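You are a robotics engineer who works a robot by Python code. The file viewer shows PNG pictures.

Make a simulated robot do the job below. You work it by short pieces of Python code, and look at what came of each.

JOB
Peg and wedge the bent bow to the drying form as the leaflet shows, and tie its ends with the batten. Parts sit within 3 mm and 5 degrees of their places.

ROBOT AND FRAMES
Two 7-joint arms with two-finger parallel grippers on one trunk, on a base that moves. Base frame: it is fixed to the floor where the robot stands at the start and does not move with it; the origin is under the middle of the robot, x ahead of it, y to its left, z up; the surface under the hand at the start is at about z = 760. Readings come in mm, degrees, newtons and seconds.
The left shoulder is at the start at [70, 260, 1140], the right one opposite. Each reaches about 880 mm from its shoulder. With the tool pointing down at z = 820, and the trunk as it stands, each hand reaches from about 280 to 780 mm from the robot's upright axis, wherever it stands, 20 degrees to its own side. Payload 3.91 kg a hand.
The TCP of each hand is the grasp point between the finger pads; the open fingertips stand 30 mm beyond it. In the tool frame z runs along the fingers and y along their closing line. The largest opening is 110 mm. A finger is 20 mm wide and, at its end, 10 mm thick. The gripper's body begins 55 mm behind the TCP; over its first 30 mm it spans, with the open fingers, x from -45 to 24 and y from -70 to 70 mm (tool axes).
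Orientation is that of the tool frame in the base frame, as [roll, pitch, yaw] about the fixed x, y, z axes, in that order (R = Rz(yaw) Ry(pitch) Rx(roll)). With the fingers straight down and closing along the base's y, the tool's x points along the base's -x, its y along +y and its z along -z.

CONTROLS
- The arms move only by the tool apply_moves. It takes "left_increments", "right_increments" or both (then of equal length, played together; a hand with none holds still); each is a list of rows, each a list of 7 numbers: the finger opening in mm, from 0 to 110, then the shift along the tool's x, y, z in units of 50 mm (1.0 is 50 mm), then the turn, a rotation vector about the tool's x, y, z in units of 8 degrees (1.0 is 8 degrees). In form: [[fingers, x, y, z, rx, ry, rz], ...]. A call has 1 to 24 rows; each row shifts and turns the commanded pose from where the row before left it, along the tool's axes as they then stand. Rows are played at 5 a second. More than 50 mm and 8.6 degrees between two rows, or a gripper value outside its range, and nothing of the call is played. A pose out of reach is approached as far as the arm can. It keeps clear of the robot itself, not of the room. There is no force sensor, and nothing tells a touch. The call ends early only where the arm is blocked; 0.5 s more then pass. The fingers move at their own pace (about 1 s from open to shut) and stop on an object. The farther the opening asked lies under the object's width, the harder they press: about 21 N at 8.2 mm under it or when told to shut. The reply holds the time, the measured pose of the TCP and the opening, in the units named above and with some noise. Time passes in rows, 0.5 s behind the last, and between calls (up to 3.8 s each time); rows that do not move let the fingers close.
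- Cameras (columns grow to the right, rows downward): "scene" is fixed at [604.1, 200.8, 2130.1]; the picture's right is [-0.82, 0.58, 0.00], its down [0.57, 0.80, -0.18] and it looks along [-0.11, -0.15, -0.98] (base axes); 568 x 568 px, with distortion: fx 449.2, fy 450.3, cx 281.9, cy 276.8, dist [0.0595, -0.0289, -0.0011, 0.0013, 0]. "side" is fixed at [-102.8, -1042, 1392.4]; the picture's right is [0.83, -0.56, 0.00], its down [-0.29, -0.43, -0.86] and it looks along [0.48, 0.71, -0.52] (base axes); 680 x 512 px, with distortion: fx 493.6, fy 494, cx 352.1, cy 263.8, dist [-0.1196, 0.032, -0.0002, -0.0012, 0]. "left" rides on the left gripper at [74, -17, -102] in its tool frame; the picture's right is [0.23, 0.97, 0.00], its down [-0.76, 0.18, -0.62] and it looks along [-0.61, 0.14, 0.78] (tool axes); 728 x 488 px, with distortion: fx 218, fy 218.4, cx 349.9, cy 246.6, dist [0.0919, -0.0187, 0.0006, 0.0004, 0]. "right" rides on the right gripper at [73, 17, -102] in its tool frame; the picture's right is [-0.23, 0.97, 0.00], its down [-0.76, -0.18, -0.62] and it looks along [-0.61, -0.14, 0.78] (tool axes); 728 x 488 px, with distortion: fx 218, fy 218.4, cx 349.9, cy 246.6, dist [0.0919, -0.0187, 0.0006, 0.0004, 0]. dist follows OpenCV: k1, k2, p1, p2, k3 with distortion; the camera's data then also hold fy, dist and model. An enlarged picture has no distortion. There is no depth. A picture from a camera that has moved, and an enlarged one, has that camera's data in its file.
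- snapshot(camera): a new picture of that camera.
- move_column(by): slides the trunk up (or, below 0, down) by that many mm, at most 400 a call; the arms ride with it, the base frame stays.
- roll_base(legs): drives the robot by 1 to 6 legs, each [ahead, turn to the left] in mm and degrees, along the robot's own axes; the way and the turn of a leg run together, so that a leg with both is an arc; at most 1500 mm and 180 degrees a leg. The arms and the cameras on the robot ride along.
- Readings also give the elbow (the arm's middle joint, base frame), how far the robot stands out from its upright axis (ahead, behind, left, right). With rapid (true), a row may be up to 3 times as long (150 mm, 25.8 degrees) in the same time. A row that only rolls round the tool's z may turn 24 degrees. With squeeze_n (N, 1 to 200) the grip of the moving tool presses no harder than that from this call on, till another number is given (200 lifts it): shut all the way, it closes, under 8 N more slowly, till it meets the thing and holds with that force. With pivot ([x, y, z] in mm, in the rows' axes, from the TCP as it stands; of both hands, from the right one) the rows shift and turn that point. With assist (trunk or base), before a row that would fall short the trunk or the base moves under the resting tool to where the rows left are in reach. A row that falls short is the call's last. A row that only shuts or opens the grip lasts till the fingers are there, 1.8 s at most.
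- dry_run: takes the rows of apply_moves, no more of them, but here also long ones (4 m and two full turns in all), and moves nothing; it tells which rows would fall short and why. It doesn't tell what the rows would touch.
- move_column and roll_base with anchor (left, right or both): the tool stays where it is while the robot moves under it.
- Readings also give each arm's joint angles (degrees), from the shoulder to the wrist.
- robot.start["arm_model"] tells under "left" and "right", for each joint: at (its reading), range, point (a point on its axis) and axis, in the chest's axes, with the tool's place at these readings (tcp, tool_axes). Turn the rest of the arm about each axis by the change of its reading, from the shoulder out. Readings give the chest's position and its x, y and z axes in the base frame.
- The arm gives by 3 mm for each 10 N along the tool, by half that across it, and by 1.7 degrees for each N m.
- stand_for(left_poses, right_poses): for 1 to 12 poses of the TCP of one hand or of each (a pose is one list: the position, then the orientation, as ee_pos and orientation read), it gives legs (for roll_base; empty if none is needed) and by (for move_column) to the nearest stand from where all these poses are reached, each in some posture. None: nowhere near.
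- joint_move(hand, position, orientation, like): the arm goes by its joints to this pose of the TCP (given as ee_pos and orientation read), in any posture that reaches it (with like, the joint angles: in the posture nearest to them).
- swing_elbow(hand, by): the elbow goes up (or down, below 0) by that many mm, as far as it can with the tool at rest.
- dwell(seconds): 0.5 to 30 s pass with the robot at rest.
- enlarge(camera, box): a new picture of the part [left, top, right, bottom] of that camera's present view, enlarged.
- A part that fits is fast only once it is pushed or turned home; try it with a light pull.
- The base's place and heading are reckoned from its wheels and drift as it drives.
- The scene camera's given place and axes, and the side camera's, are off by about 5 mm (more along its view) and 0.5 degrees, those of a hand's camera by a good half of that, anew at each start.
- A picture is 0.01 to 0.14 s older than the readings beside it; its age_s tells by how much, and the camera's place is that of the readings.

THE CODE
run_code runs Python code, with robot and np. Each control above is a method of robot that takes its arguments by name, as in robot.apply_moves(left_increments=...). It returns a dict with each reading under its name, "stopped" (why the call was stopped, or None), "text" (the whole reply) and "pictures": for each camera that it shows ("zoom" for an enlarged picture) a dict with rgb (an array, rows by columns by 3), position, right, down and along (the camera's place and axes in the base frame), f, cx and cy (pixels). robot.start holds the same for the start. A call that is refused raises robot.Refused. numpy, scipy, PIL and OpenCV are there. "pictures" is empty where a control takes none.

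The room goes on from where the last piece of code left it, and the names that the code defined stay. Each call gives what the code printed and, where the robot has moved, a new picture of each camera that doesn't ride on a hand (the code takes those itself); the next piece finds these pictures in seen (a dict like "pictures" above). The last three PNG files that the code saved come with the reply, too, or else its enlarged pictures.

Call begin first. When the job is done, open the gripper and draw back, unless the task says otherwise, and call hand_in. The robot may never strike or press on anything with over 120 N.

Request:
begin()

```text
The code runs in /workdir/runs/start0.
time: 0.0
left_ee_pos: [519.8, 359.7, 1050.0]
left_orientation: [-179.9, 0.1, 180.0]
left_gripper_width: 110.1
left_joint angles: [128.9, 41.0, -120.3, 97.5, -83.6, 27.7, 140.3]
left_elbow: [315.7, 488.5, 1319.2]
right_ee_pos: [371.8, -102.9, 1206.1]
right_orientation: [180.0, 0.0, 180.0]
right_gripper_width: 109.9
right_joint angles: [149.1, 17.0, -101.4, 111.7, -72.8, 54.5, -172.4]
right_elbow: [266.3, -342.9, 1452.0]
trunk travel left (down, up): [-650.0, 290.0]
robot x, y, heading: [3.4, -0.7, 0.2]
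stands out: [575.0, 284.0, 571.0, 404.0]
chest position: [0.5, -0.3, 1140.0]
chest axes: [[1.0, 0.0, -0.0002], [0.0, 1.0, -0.0001], [0.0002, 0.0001, 1.0]]
at 0 s; pictures: scene, side
```

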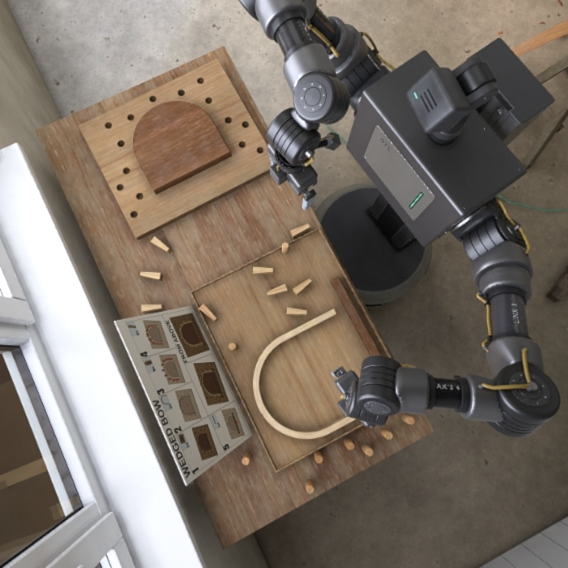

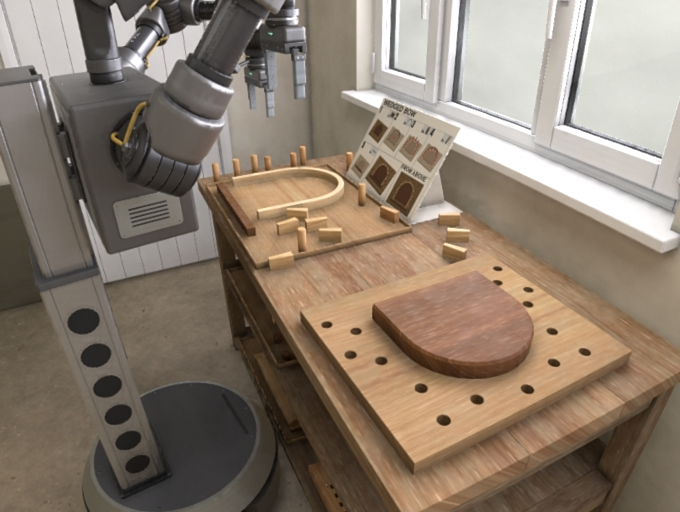

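```python
print(robot.start.keys())
print(robot.start['arm_model'])
r=robot.enlarge(camera='side',box=[340,90,480,230])
r=robot.enlarge(camera='scene',box=[100,300,280,490])
r=robot.snapshot(camera='left')
from PIL import Image
Image.fromarray(r['pictures']['left']['rgb']).save('l.png')
print({k:v for k,v in r['pictures']['left'].items() if k!='rgb'})
```

```text
dict_keys(['stopped', 'text', 'time', 'left_ee_pos', 'left_orientation', 'left_gripper_width', 'left_joint angles', 'left_elbow', 'right_ee_pos', 'right_orientation', 'right_gripper_width', 'right_joint angles', 'right_elbow', 'trunk travel left (down, up)', 'robot x, y, heading', 'stands out', 'chest position', 'chest axes', 'pictures', 'arm_model'])
{'left': {'at': [128.92, 41.03, -120.32, 97.47, -83.65, 27.73, 140.26], 'range': [[-66.0, 170.0], [-23.0, 147.0], [-147.0, 147.0], [2.0, 144.0], [-84.0, 84.0], [-115.0, 115.0], [-172.0, 172.0]], 'point': [[69.8, 187.7, 0.1], [69.8, 260.0, 0.1], [136.4, 334.5, 53.9], [315.4, 488.2, 178.4], [493.2, 336.1, 170.0], [520.9, 359.2, 101.4], [520.9, 359.2, 46.4]], 'axis': [[0.0, -1.0, -0.0001], [-0.6284, -0.0001, 0.7779], [-0.5868, -0.6564, -0.4741], [0.2846, 0.3809, -0.8797], [-0.6804, -0.5662, -0.4653], [-0.6397, 0.7686, 0.0001], [0.0001, 0.0, 1.0]], 'slides': [False, False, False, False, False, False, False], 'tcp': [520.9, 359.2, -88.6], 'tool_axes': [[-1.0, -0.0005, 0.0001], [-0.0005, 1.0, 0.0], [-0.0001, 0.0, -1.0]]}, 'right': {'at': [149.06, 16.98, -101.42, 111.72, -72.79, 54.54, -172.39], 'range': [[-66.0, 170.0], [-23.0, 147.0], [-147.0, 147.0], [2.0, 144.0], [-84.0, 84.0], [-115.0, 115.0], [-172.0, 172.0]], 'point': [[69.8, -187.9, 0.1], [69.8, -260.3, 0.1], [125.6, -293.4, 93.2], [265.7, -341.7, 315.0], [309.5, -112.2, 300.8], [372.2, -103.7, 255.9], [372.3, -103.6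, 200.9]], 'axis': [[0.0, -1.0, -0.0001], [0.8578, 0.0001, -0.514], [0.4916, -0.2921, 0.8204], [-0.8111, 0.1893, 0.5534], [0.5739, 0.0756, 0.8154], [-0.1326, 0.9912, 0.0014], [0.0013, 0.0016, -1.0]], 'slides': [False, False, False, False, False, False, False], 'tcp': [372.4, -103.4, 65.9], 'tool_axes': [[-1.0, -0.0002, -0.0013], [-0.0002, 1.0, 0.0016], [0.0013, 0.0016, -1.0]]}}
{'position': array([ 447.4,  342.8, 1153.7]), 'right': array([-2.283e-01,  9.736e-01, -1.000e-04]), 'down': array([0.7625, 0.1789, 0.6219]), 'along': array([ 0.6054,  0.1419, -0.7831]), 'f': 218.0, 'cx': 349.9, 'cy': 246.6, 'fy': 218.4, 'dist': array([ 0.0919, -0.0187,  0.0006,  0.0004,  0.    ]), 'model': 'radial', 'age_s': 0.047}
at 0 s; pictures: l.png
```

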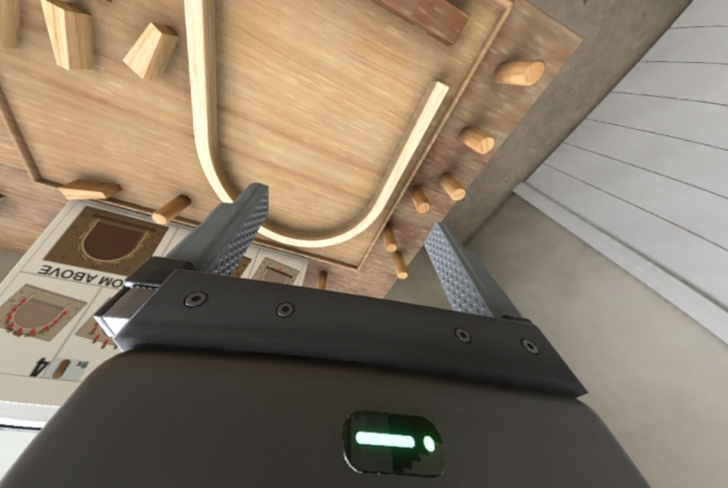

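```python
def zoom(cam,box,name=None,rot=0,scale=1):
    r=robot.enlarge(camera=cam,box=[int(b) for b in box])
    p=r['pictures']['zoom']
    if name:
        im=Image.fromarray(p['rgb'])
        if rot: im=im.rotate(rot,expand=True,resample=Image.BICUBIC)
        if scale!=1: im=im.resize((int(im.width*scale),int(im.height*scale)),Image.BICUBIC)
        im.save(name)
    return p
p=zoom('side',[340,90,480,230],'a.png')
print(p['rgb'].shape,{k:v for k,v in p.items() if k!='rgb'})
p=zoom('scene',[100,300,280,490],'b.png',rot=-115,scale=1.3)
p=zoom('left',[0,180,330,440],'c.png',rot=180)
```

```text
(513, 680, 3) {'position': array([ -102.8, -1042. ,  1392.4]), 'right': array([ 0.8262, -0.5634,  0.    ]), 'down': array([-0.291 , -0.4267, -0.8563]), 'along': array([ 0.4824,  0.7074, -0.5165]), 'f': 1759.4, 'cx': 128.1, 'cy': 633.4, 'age_s': 0.06}
at 0 s; pictures: a.png, b.png, c.png
```

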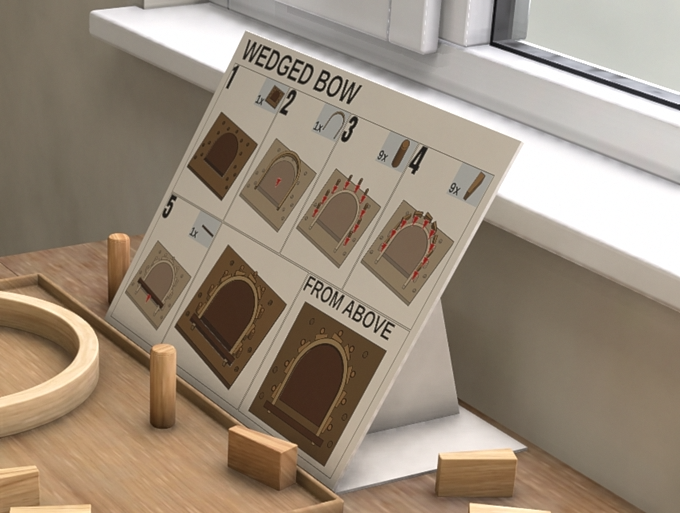

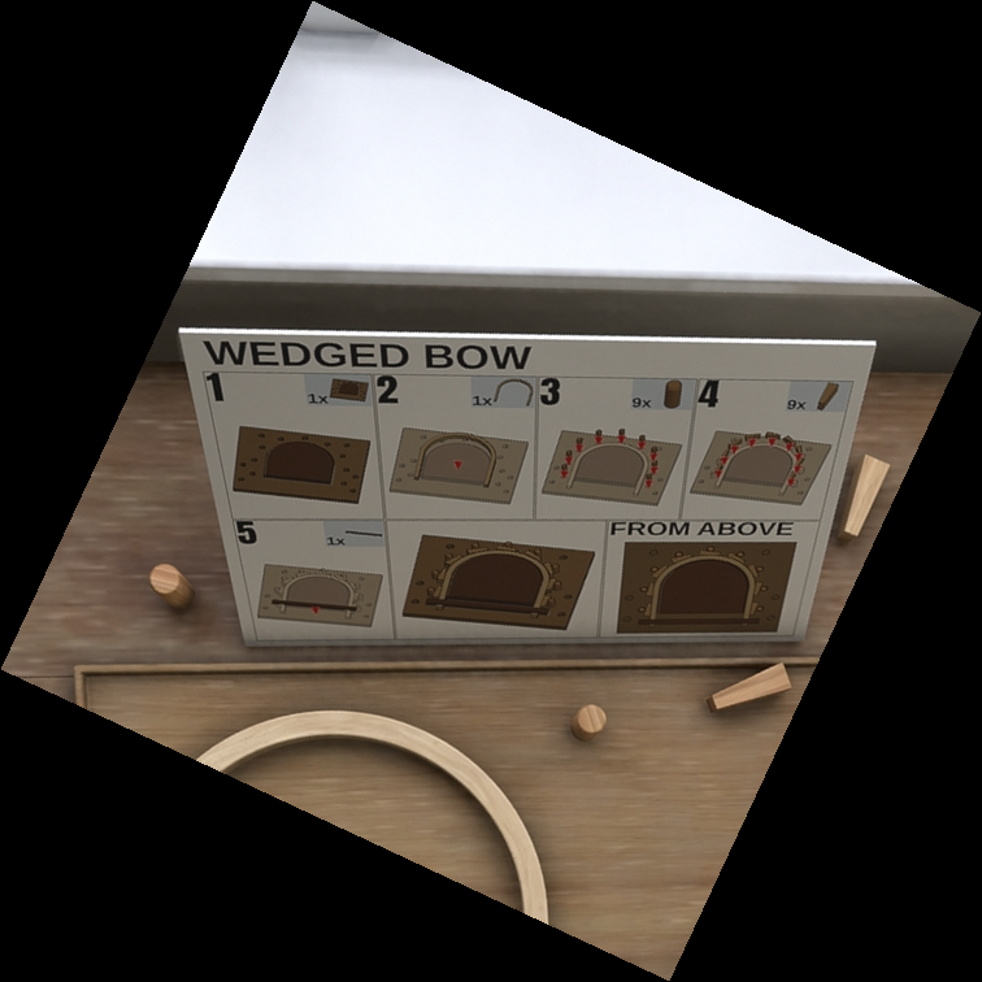

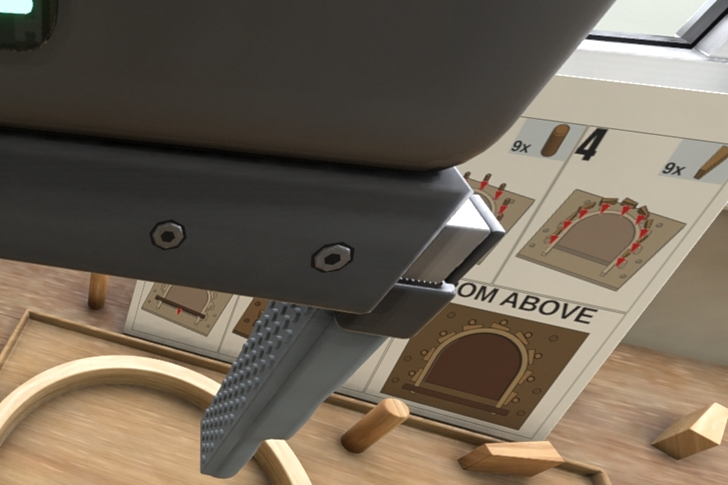

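```python
import cv2
from scipy.spatial.transform import Rotation as Rot
np.set_printoptions(precision=2,suppress=True,linewidth=160)
def camK(p):
    K=np.array([[p['f'],0,p['cx']],[0,p.get('fy',p['f']),p['cy']],[0,0,1.]])
    d=np.array(p['dist'],float) if 'dist' in p and p['dist'] is not None else np.zeros(5)
    return K,d
def camR(p):
    R=np.array([p['right'],p['down'],p['along']],float).T
    u,s,vt=np.linalg.svd(R); return u@vt
def rays(p,uv):
    K,d=camK(p); uv=np.array(uv,float).reshape(-1,1,2)
    n=cv2.undistortPointsIter(uv,K,d,None,None,(3,100,1e-9)).reshape(-1,2)
    v=np.c_[n,np.ones(len(n))]@camR(p).T
    return v
def unproj(p,uv,z):
    v=rays(p,uv); o=np.array(p['position'],float)
    t=(z-o[2])/v[:,2]
    return o+v*t[:,None]
def proj(p,X):
    X=np.array(X,float).reshape(-1,3); K,d=camK(p)
    c=(X-np.array(p['position']))@camR(p)
    uv,_=cv2.projectPoints(c,np.zeros(3),np.zeros(3),K,d)
    return uv.reshape(-1,2)
def tri(obs):
    A=np.zeros((3,3));b=np.zeros(3)
    for p,uv in obs:
        v=rays(p,[uv])[0]; v/=np.linalg.norm(v); M=np.eye(3)-np.outer(v,v)
        A+=M;b+=M@np.array(p['position'])
    X=np.linalg.solve(A,b)
    return X,[np.linalg.norm(proj(p,X)[0]-uv) for p,uv in obs]
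def ortho(p,x0,x1,y0,y1,z,res=1.0,name=None,grid=50):
    # picture: up = +x, left = +y
    xs=np.arange(x1,x0,-res); ys=np.arange(y1,y0,-res)
    Y,X=np.meshgrid(ys,xs)
    P=np.stack([X,Y,np.full_like(X,z,dtype=float)],-1).reshape(-1,3)
    c=(P-np.array(p['position']))@camR(p)
    K,d=camK(p)
    zz=np.where(c[:,2]>1,c[:,2],np.nan)
    x=c[:,0]/zz;y=c[:,1]/zz;r2=x*x+y*y
    f=1+d[0]*r2+d[1]*r2*r2+d[4]*r2**3
    xd=x*f+2*d[2]*x*y+d[3]*(r2+2*x*x); yd=y*f+d[2]*(r2+2*y*y)+2*d[3]*x*y
    u=K[0,0]*xd+K[0,2]; v=K[1,1]*yd+K[1,2]
    bad=~np.isfinite(u)|(r2>4.5); u[bad]=-10; v[bad]=-10
    im=cv2.remap(p['rgb'],u.reshape(X.shape).astype(np.float32),v.reshape(X.shape).astype(np.float32),cv2.INTER_CUBIC)
    out=im.copy()
    if grid:
        ov=out.copy()
        for gx in np.arange(np.ceil(x0/grid)*grid,x1,grid):
            r=int(round((x1-gx)/res)); cv2.line(ov,(0,r),(out.shape[1],r),(0,255,255),1)
        for gy in np.arange(np.ceil(y0/grid)*grid,y1,grid):
            c_=int(round((y1-gy)/res)); cv2.line(ov,(c_,0),(c_,out.shape[0]),(0,255,255),1)
        out=cv2.addWeighted(ov,0.35,out,0.65,0)
        for gx in np.arange(np.ceil(x0/grid)*grid,x1,grid):
            r=int(round((x1-gx)/res)); cv2.putText(out,'%d'%gx,(2,r-2),0,0.4,(0,0,255),1,cv2.LINE_AA)
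        for gy in np.arange(np.ceil(y0/grid)*grid,y1,grid):
            c_=int(round((y1-gy)/res)); cv2.putText(out,'%d'%gy,(c_+2,12),0,0.4,(0,0,255),1,cv2.LINE_AA)
    if name: Image.fromarray(out).save(name)
    return im
S0=robot.start['pictures']
ortho(S0['scene'],200,1000,-750,750,760,1.0,'o.png',100)
p=zoom('scene',[165,305,215,365],'a.png',rot=-115,scale=1.3)
p=zoom('side',[380,160,440,225],'b.png',scale=1.5)
```

```text
at 0 s; pictures: o.png, a.png, b.png
```

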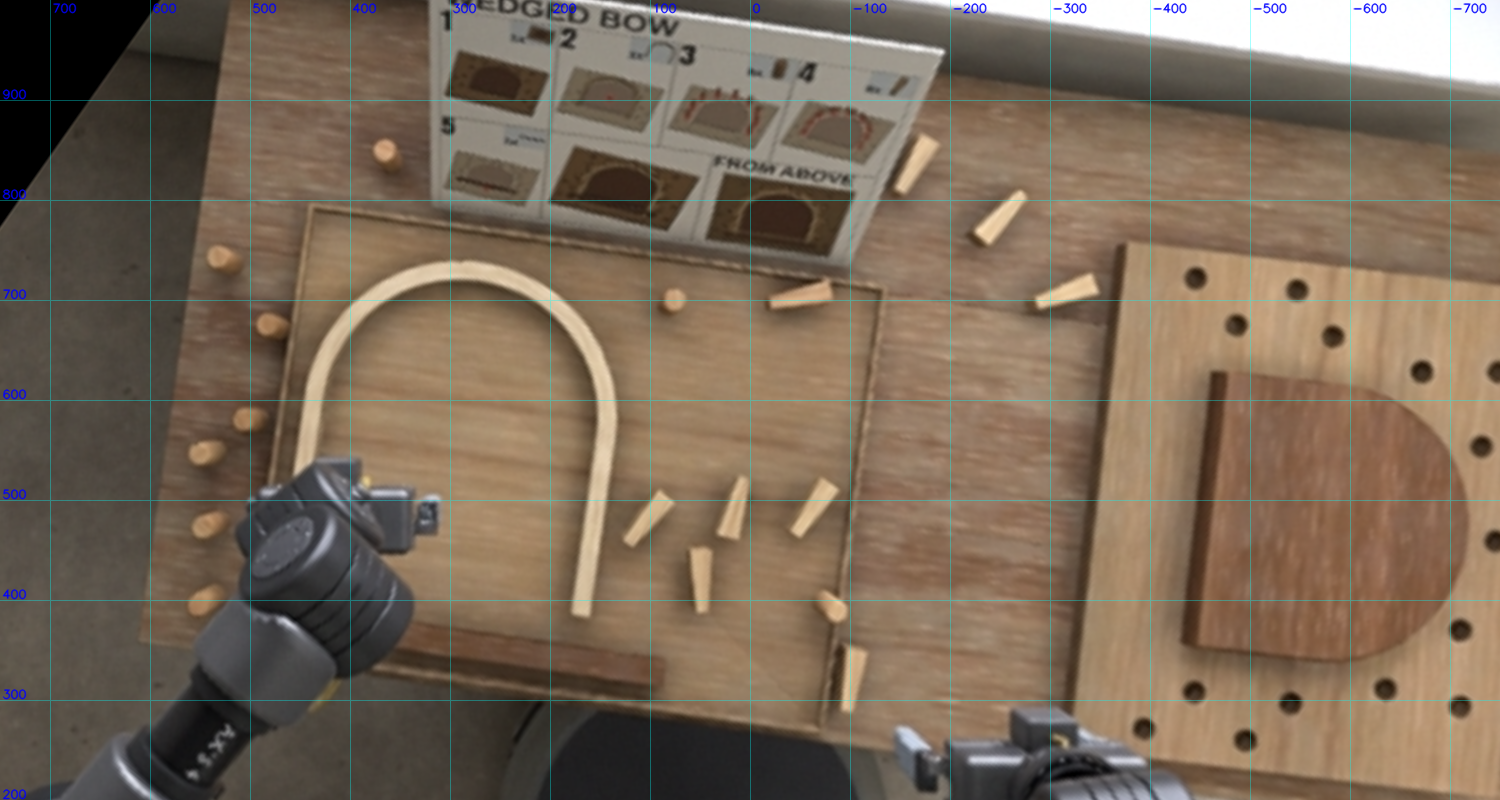

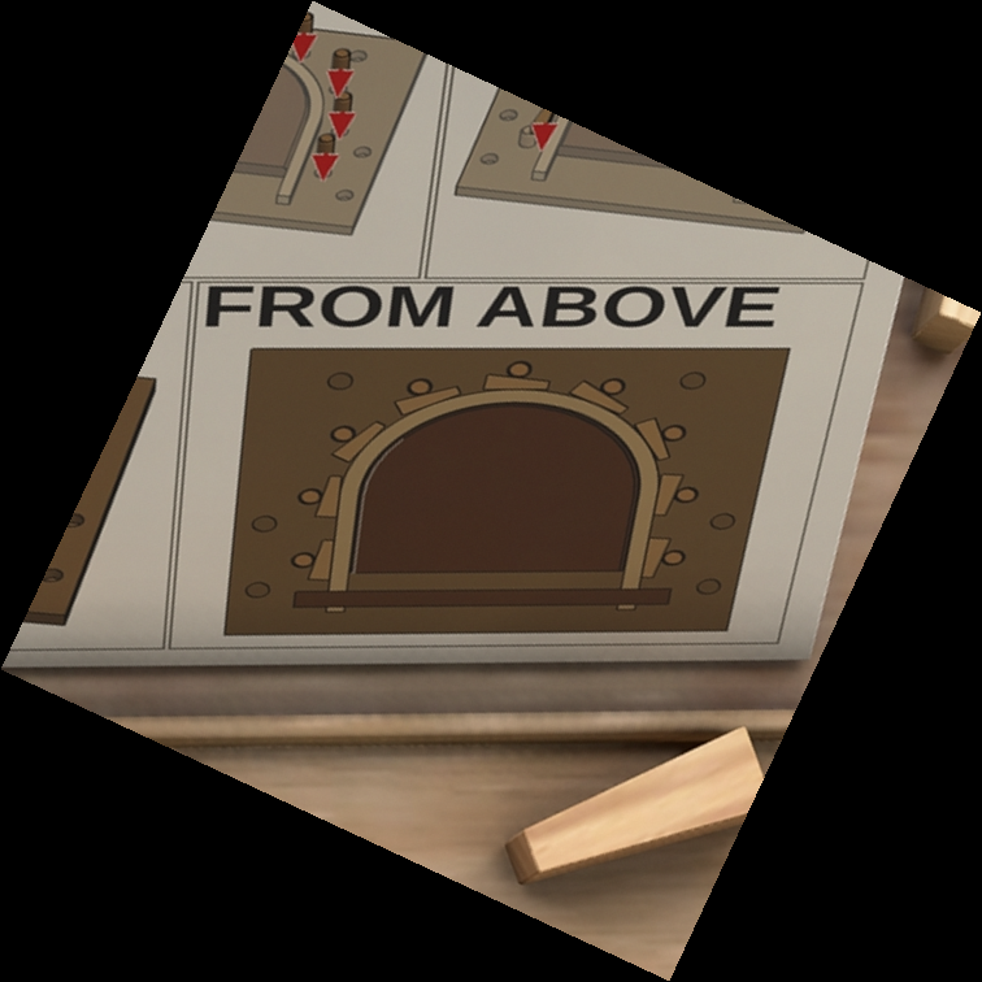

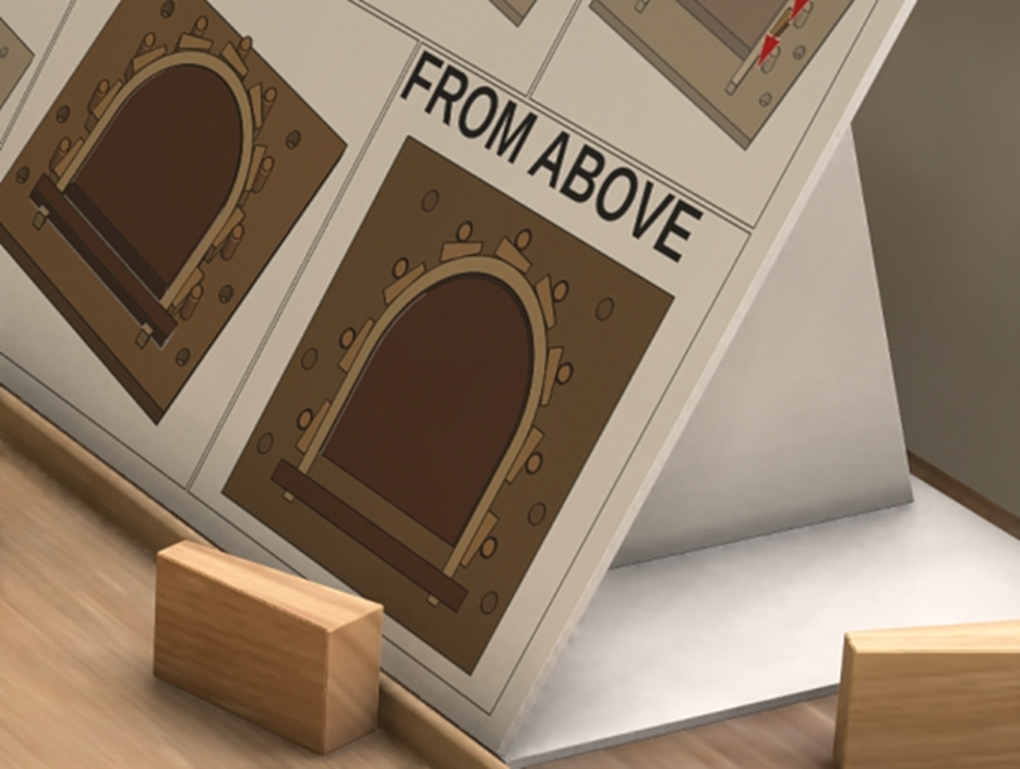

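```python
ps=zoom('side',[340,90,480,230])
pc=zoom('scene',[100,300,280,490],'b.png')
Image.fromarray(ps['rgb']).save('a.png')
print(pc['rgb'].shape,pc['f'])
```

```text
(568, 568, 3) 1361.1
at 0 s; pictures: b.png, a.png
```

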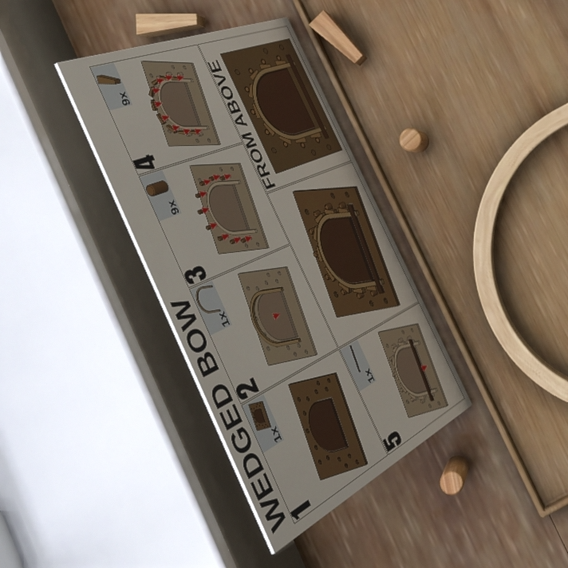

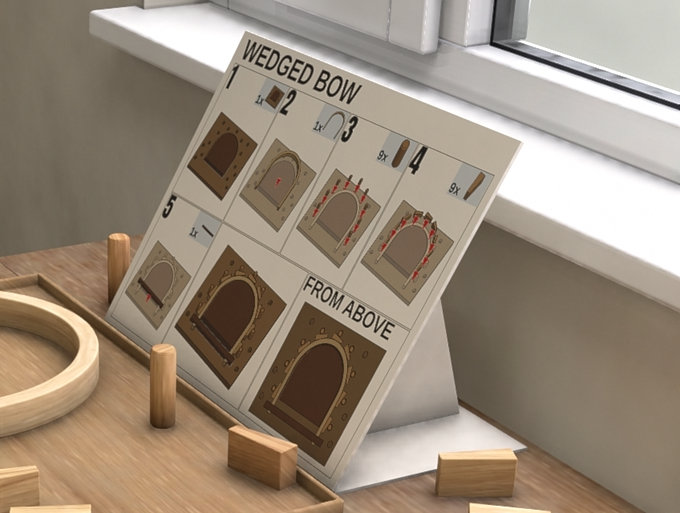

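```python
TL,e1=tri([(pc,(275,551)),(ps,(246,31))]);TR,e2=tri([(pc,(58,63)),(ps,(520,141))]);BL,e3=tri([(pc,(469,405)),(ps,(107,318))]);BR,e4=tri([(pc,(289,20)),(ps,(329,487))])
print(TL,TR,BL,BR,e1,e2,e3,e4)
def warp_plane(p,O,U,V,w,h):
    a,b=np.meshgrid(np.arange(w)/w,np.arange(h)/h)
    P=O+a[...,None]*U+b[...,None]*V
    uv=proj(p,P.reshape(-1,3)).reshape(h,w,2).astype(np.float32)
    return cv2.remap(p['rgb'],uv[...,0],uv[...,1],cv2.INTER_CUBIC)
LU=((TR-TL)+(BR-BL))/2; LV=((BL-TL)+(BR-TR))/2; LO=(TL+TR+BL+BR)/4-LU/2-LV/2
print(np.linalg.norm(LU),np.linalg.norm(LV),LU@LV/np.linalg.norm(LU)/np.linalg.norm(LV))
def panel(cam,a0,a1,b0,b1,name,sc=7):
    O=LO+a0*LU+b0*LV;U=LU*(a1-a0);V=LV*(b1-b0)
    c=proj(S0[cam],[O,O+U,O+V,O+U+V])
    p=zoom(cam,[c[:,0].min()-2,c[:,1].min()-2,c[:,0].max()+2,c[:,1].max()+2])
    im=warp_plane(p,O,U,V,int(np.linalg.norm(U)*sc),int(np.linalg.norm(V)*sc))
    Image.fromarray(im).save(name); return im
fa1=panel('scene',0.63,1,0.55,1,'a.png')
fa2=panel('side',0.63,1,0.55,1,'b.png')
panel('scene',0.25,0.66,0.55,1,'c.png');
```

```text
[ 940.9   296.96 1025.79] [ 881.58 -115.85 1026.56] [796.47 317.21 768.78] [734.51 -92.04 769.67] [np.float64(2.704228088293569), np.float64(2.175351205931859)] [np.float64(3.0757039549258742), np.float64(3.2664993157892512)] [np.float64(2.3415150291989306), np.float64(2.282046289649628)] [np.float64(3.0850871207440806), np.float64(3.8579995603930275)]
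415.4810649654666 296.23147838521857 -0.0034846397481322544
at 0 s; pictures: a.png, b.png, c.png
```

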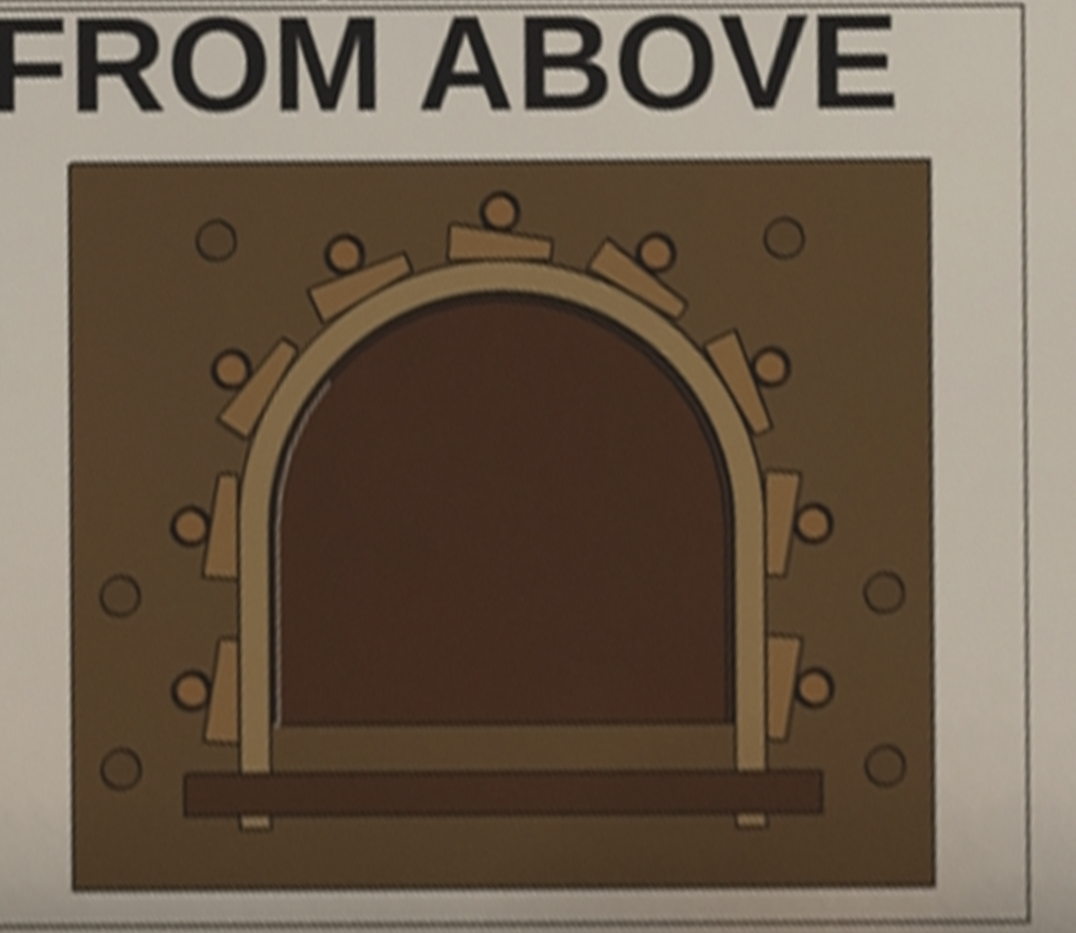

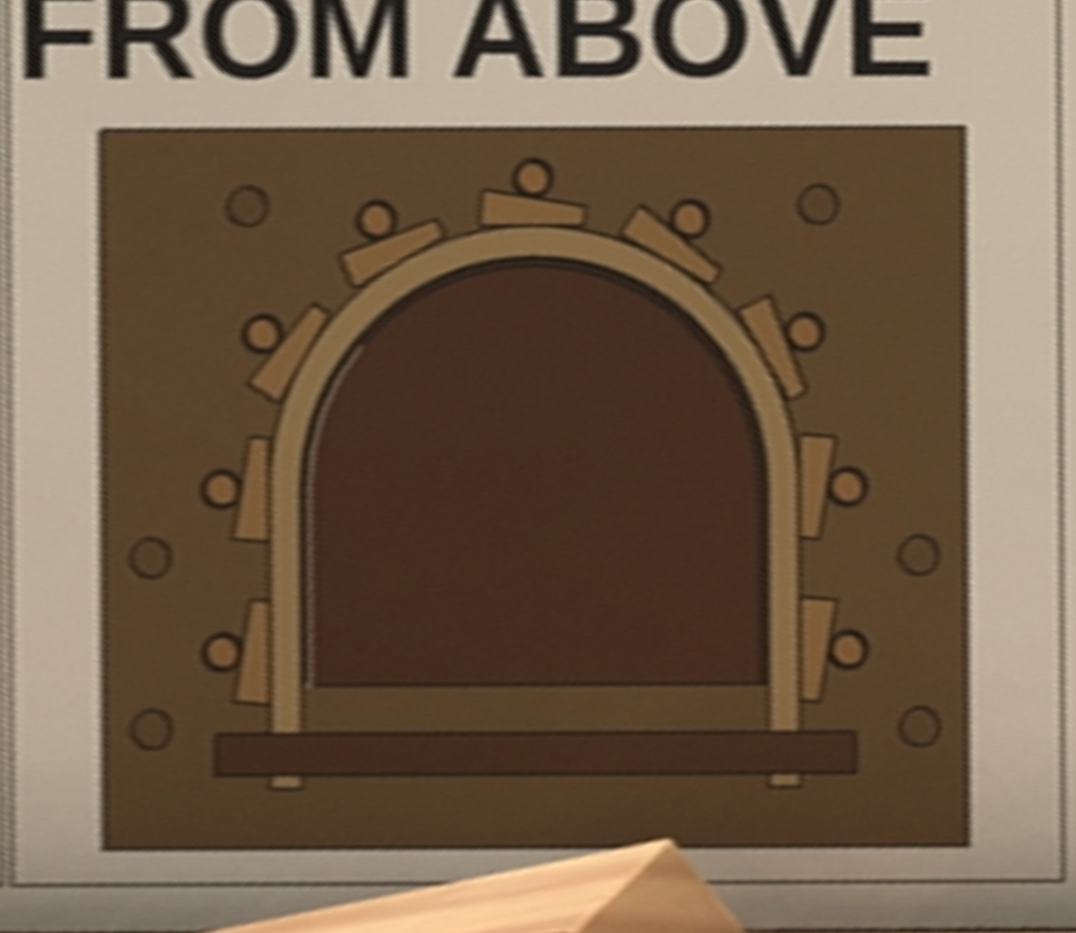

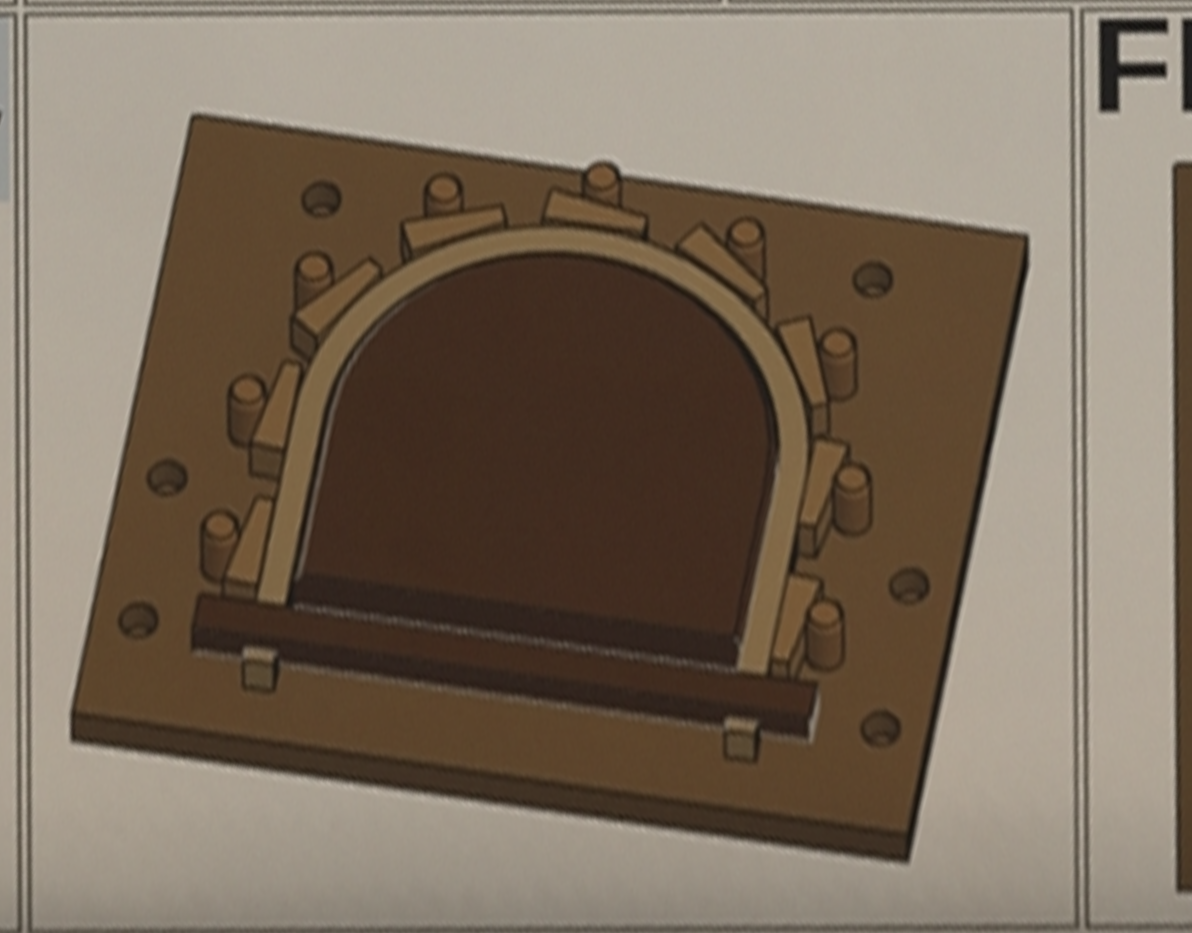

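```python
panel('scene',0,0.52,0.1,0.57,'a.png',6)
panel('scene',0.48,1,0.1,0.57,'b.png',6)
panel('scene',0.0,0.3,0.52,1,'c.png',7);
```

```text
at 0 s; pictures: a.png, b.png, c.png
```

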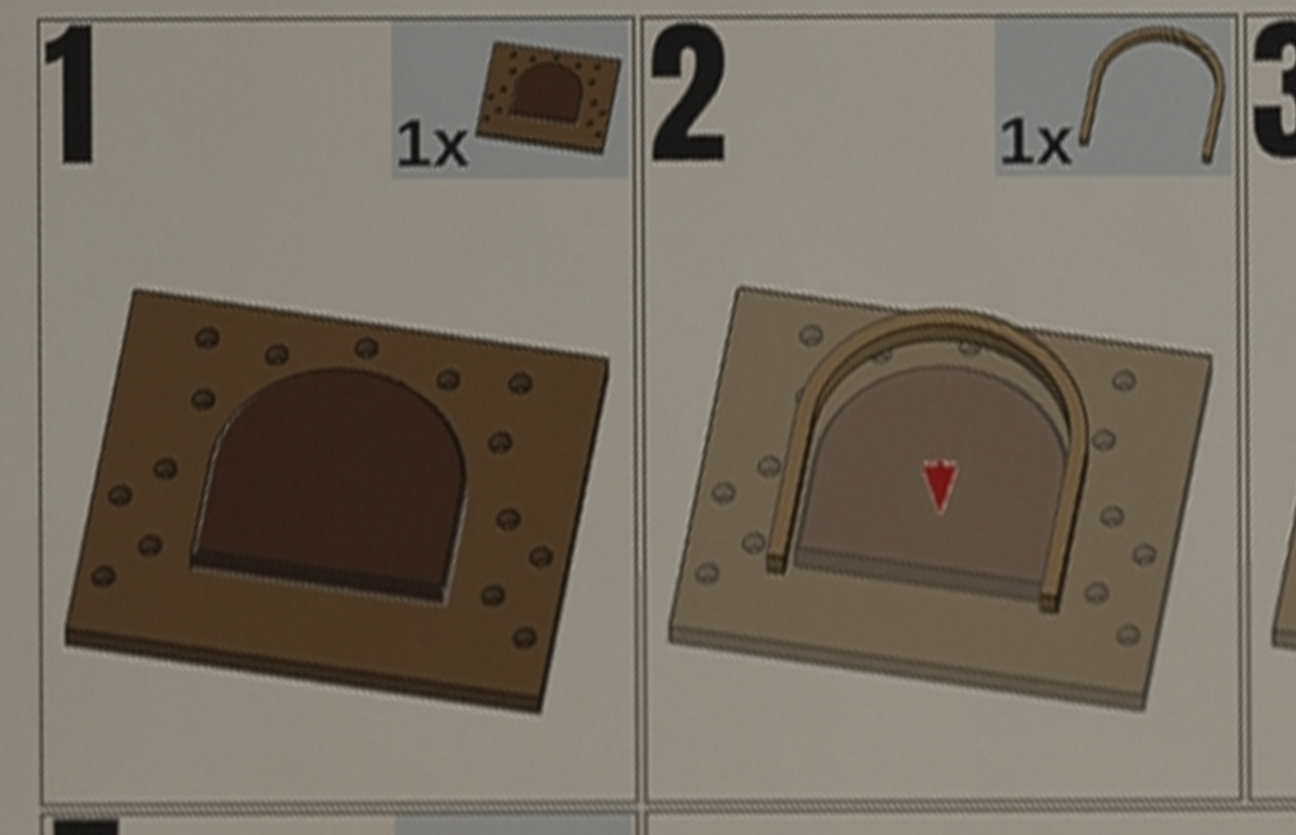

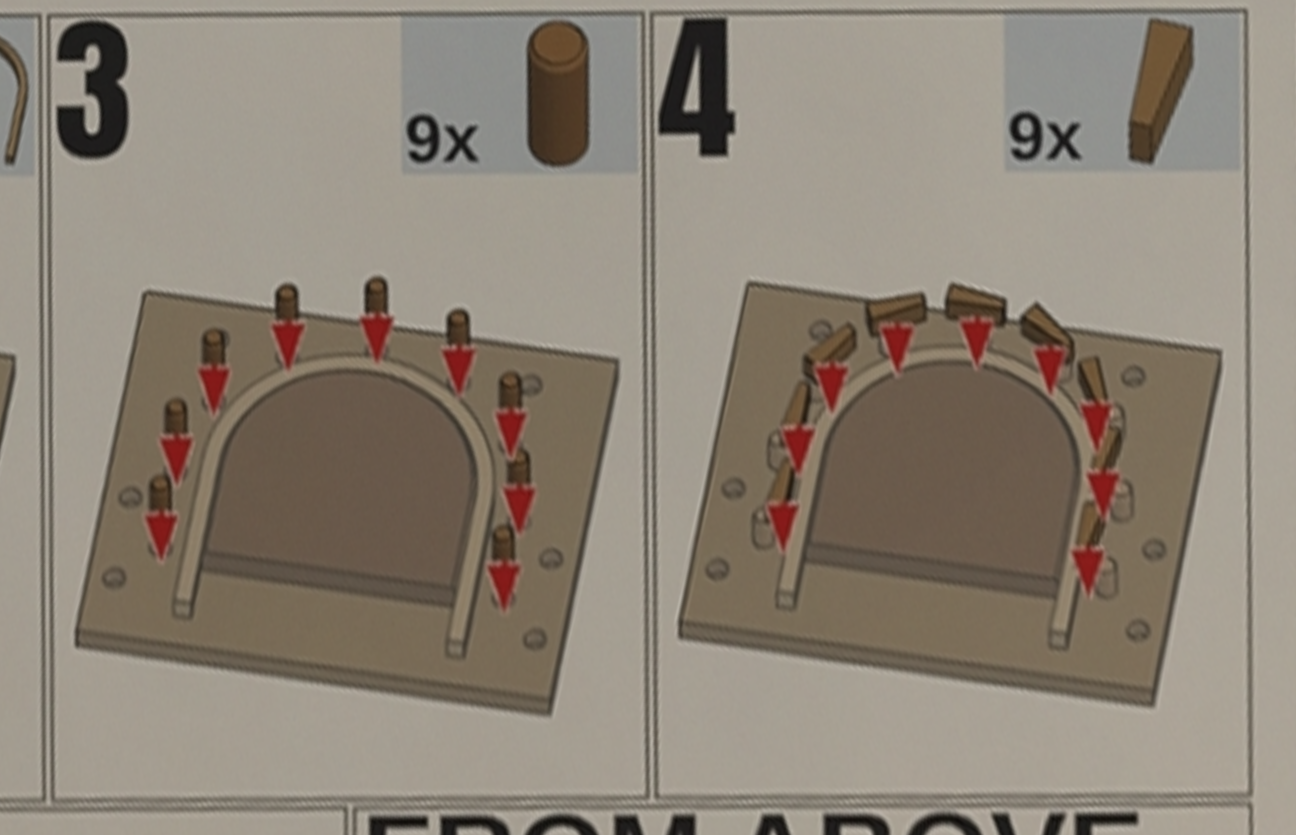

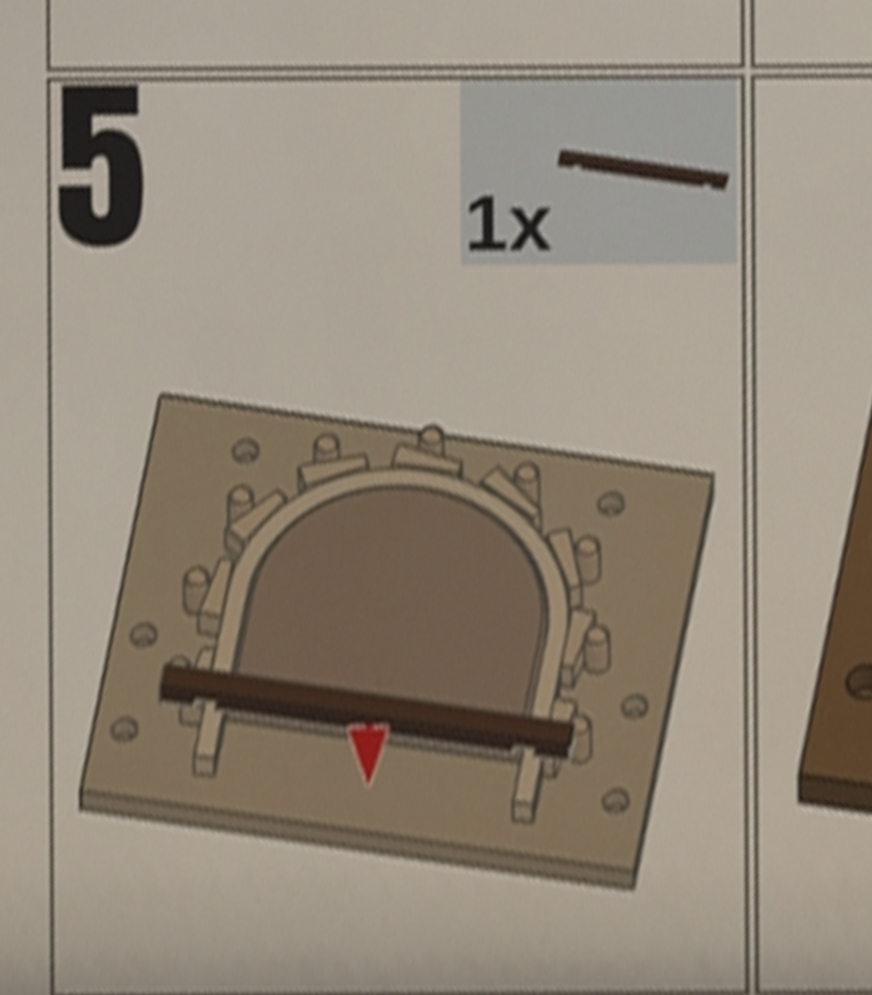

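```python
pf=zoom('scene',[70,45,280,250],'a.png',scale=1.6)
pf2=zoom('side',[290,250,640,480],'b.png',scale=1.6)
pp=zoom('side',[195,135,365,280],'c.png',scale=1.6)
```

```text
at 0 s; pictures: a.png, b.png, c.png
```

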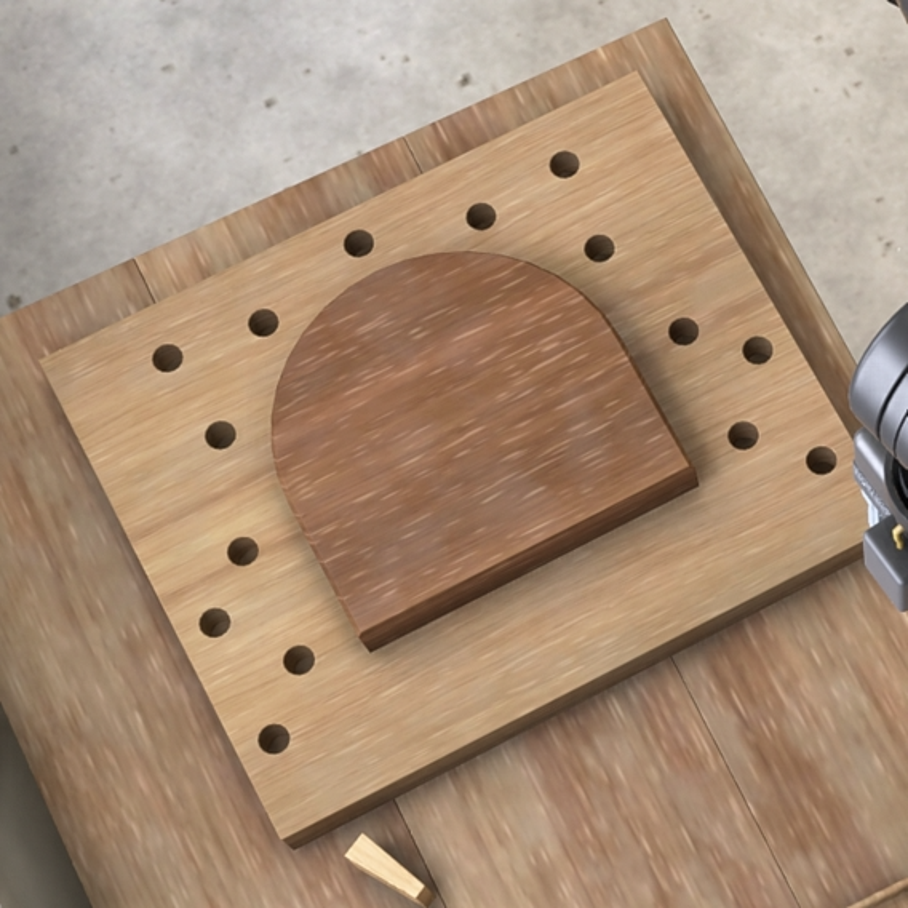

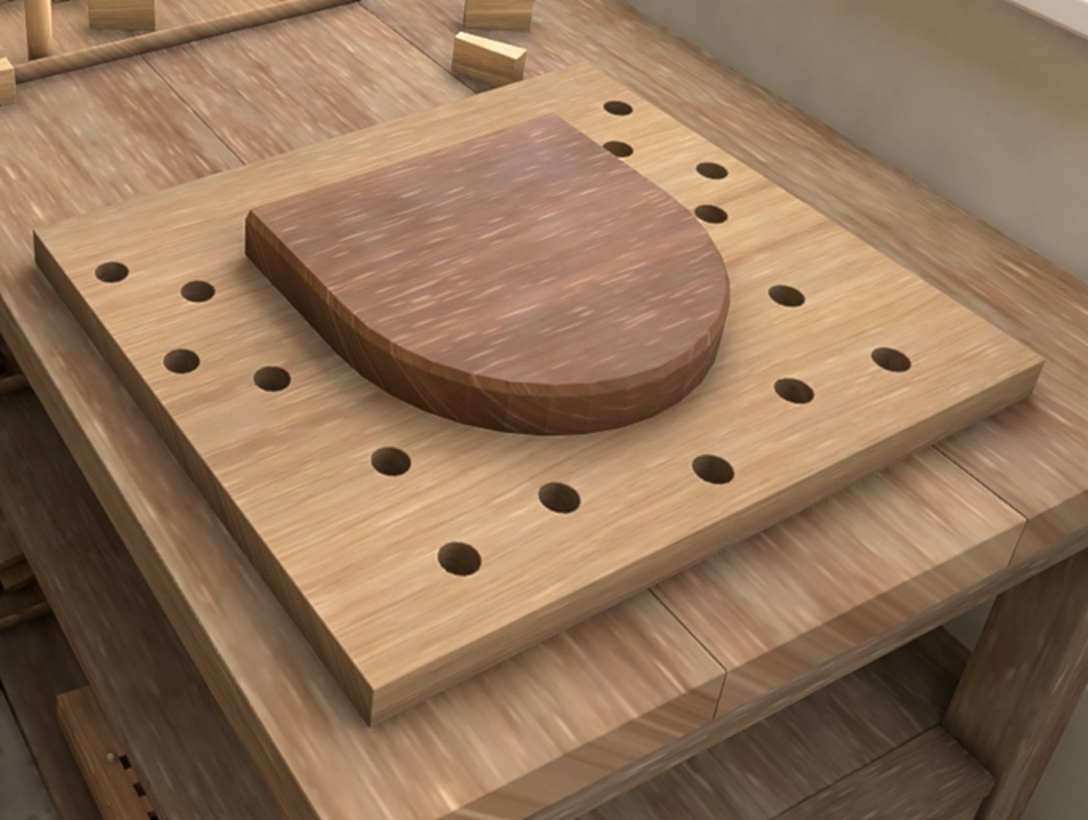

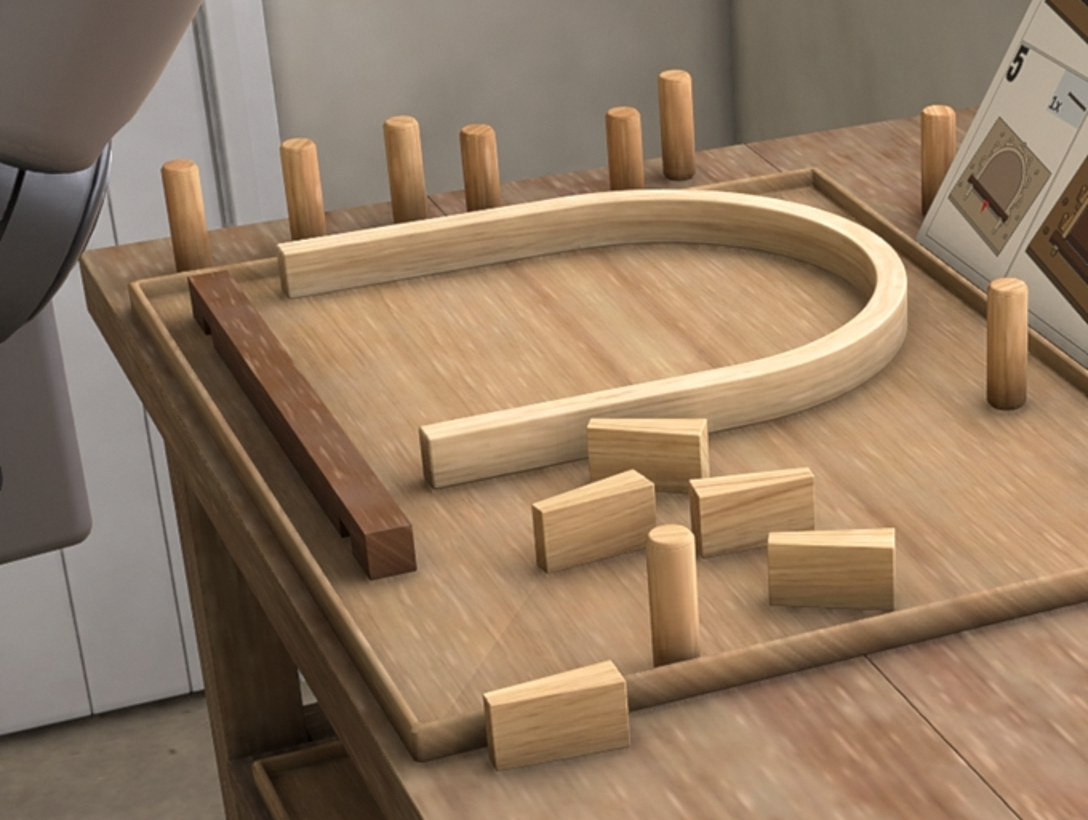

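```python
from scipy import ndimage as ndi
def sub_ellipse(img,c,rad,n=72,dark=True):
    # refine ellipse edge by radial gradient search
    g=img.astype(np.float32).mean(2); g=cv2.GaussianBlur(g,(0,0),0.7)
    c=np.array(c,float)
    pts=[]
    for a in np.linspace(0,2*np.pi,n,endpoint=False):
        rs=np.arange(0.3*rad,1.6*rad,0.1)
        x=c[0]+rs*np.cos(a);y=c[1]+rs*np.sin(a)
        v=ndi.map_coordinates(g,[y,x],order=3,prefilter=False,mode='nearest')
        d=np.gradient(v)*(1 if dark else -1)
        i=np.argmax(d); pts.append((x[i],y[i]))
    pts=np.array(pts,np.float32)
    e=cv2.fitEllipse(pts)
    return e,pts
hs=np.array([(743,435),(683,331),(599,248),(481,216),(358,243),(263,322),(220,435),(243,551),(299,660),(821,460),(757,349),(564,164),(167,358),(214,622),(273,739)])/1.6
hd=np.array([(197,291),(272,378),(391,461),(559,498),(713,469),(793,391),(786,296),(711,214),(618,149),(111,272),(181,361),(459,558),(890,360),(711,171),(618,108)])/1.6
HS=[];HD=[];H0=[]
for a,b in zip(hs,hd):
    ea,_=sub_ellipse(pf['rgb'],a,10); eb,_=sub_ellipse(pf2['rgb'],b,10)
    HS.append(ea[0]);HD.append(eb[0])
    X,e=tri([(pf,ea[0]),(pf2,eb[0])]);H0.append(X)
    print(X,np.array(e),np.array(ea[1])*np.linalg.norm((X-pf['position'])@camR(pf)[:,2])/pf['f'])
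H0=np.array(H0);HS=np.array(HS);HD=np.array(HD)
for nm,a,b in [('boardTR',(637,72),(372,690)),('boardTL',(40,360),(1044,360)),('boardBL',(283,840),(584,62)),('formBR',(692,464),(252,210)),('formBL',(363,632),(552,113))]:
    print(nm,tri([(pf,np.array(a)/1.6),(pf2,np.array(b)/1.6)]))
```

```text
[ 318.45 -429.63  792.89] [3.59 4.02] [20.59 22.32]
[ 307.63 -523.84  793.25] [3.7  4.51] [20.36 22.21]
[ 321.15 -616.29  793.82] [3.78 4.95] [20.33 22.26]
[ 378.74 -689.3   794.54] [3.72 5.02] [20.24 22.11]
[ 465.06 -723.41  794.96] [3.55 4.66] [20.13 22.41]
[ 557.02 -709.5   794.96] [3.35 4.09] [20.22 22.32]
[ 629.92 -651.37  794.71] [3.18 3.53] [20.39 22.58]
[ 664.29 -564.58  794.32] [3.07 3.1 ] [20.68 22.61]
[ 675.55 -470.81  794.03] [3.36 3.14] [20.78 22.57]
[ 282.92 -380.27  792.58] [3.54 3.89] [20.58 22.24]
[ 271.53 -479.52  792.92] [3.71 4.46] [20.59 22.2 ]
[ 304.3  -689.24  794.34] [3.87 5.52] [20.13 22.26]
[ 629.57 -726.05  795.16] [3.21 3.81] [20.33 22.53]
[ 709.52 -529.67  794.2 ] [3.   2.88] [20.76 22.51]
[ 721.06 -430.57  793.88] [2.89 2.56] [21.07 22.5 ]
boardTR (array([ 216.26, -722.89,  792.64]), [np.float64(3.9334155577821264), np.float64(6.226341451124772)])
boardTL (array([ 706.82, -779.13,  794.9 ]), [np.float64(3.3067641972400126), np.float64(3.9535058627864412)])
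boardBL (array([ 755.41, -364.3 ,  792.55]), [np.float64(3.268775016592654), np.float64(2.7244993719037627)])
formBR (array([ 369.65, -416.59,  829.13]), [np.float64(5.14338107598337), np.float64(5.4768096143338365)])
formBL (array([ 626.06, -444.54,  829.23]), [np.float64(3.4168880780207234), np.float64(3.193967194307666)])
at 0 s; pictures: none, as the robot has not moved
```

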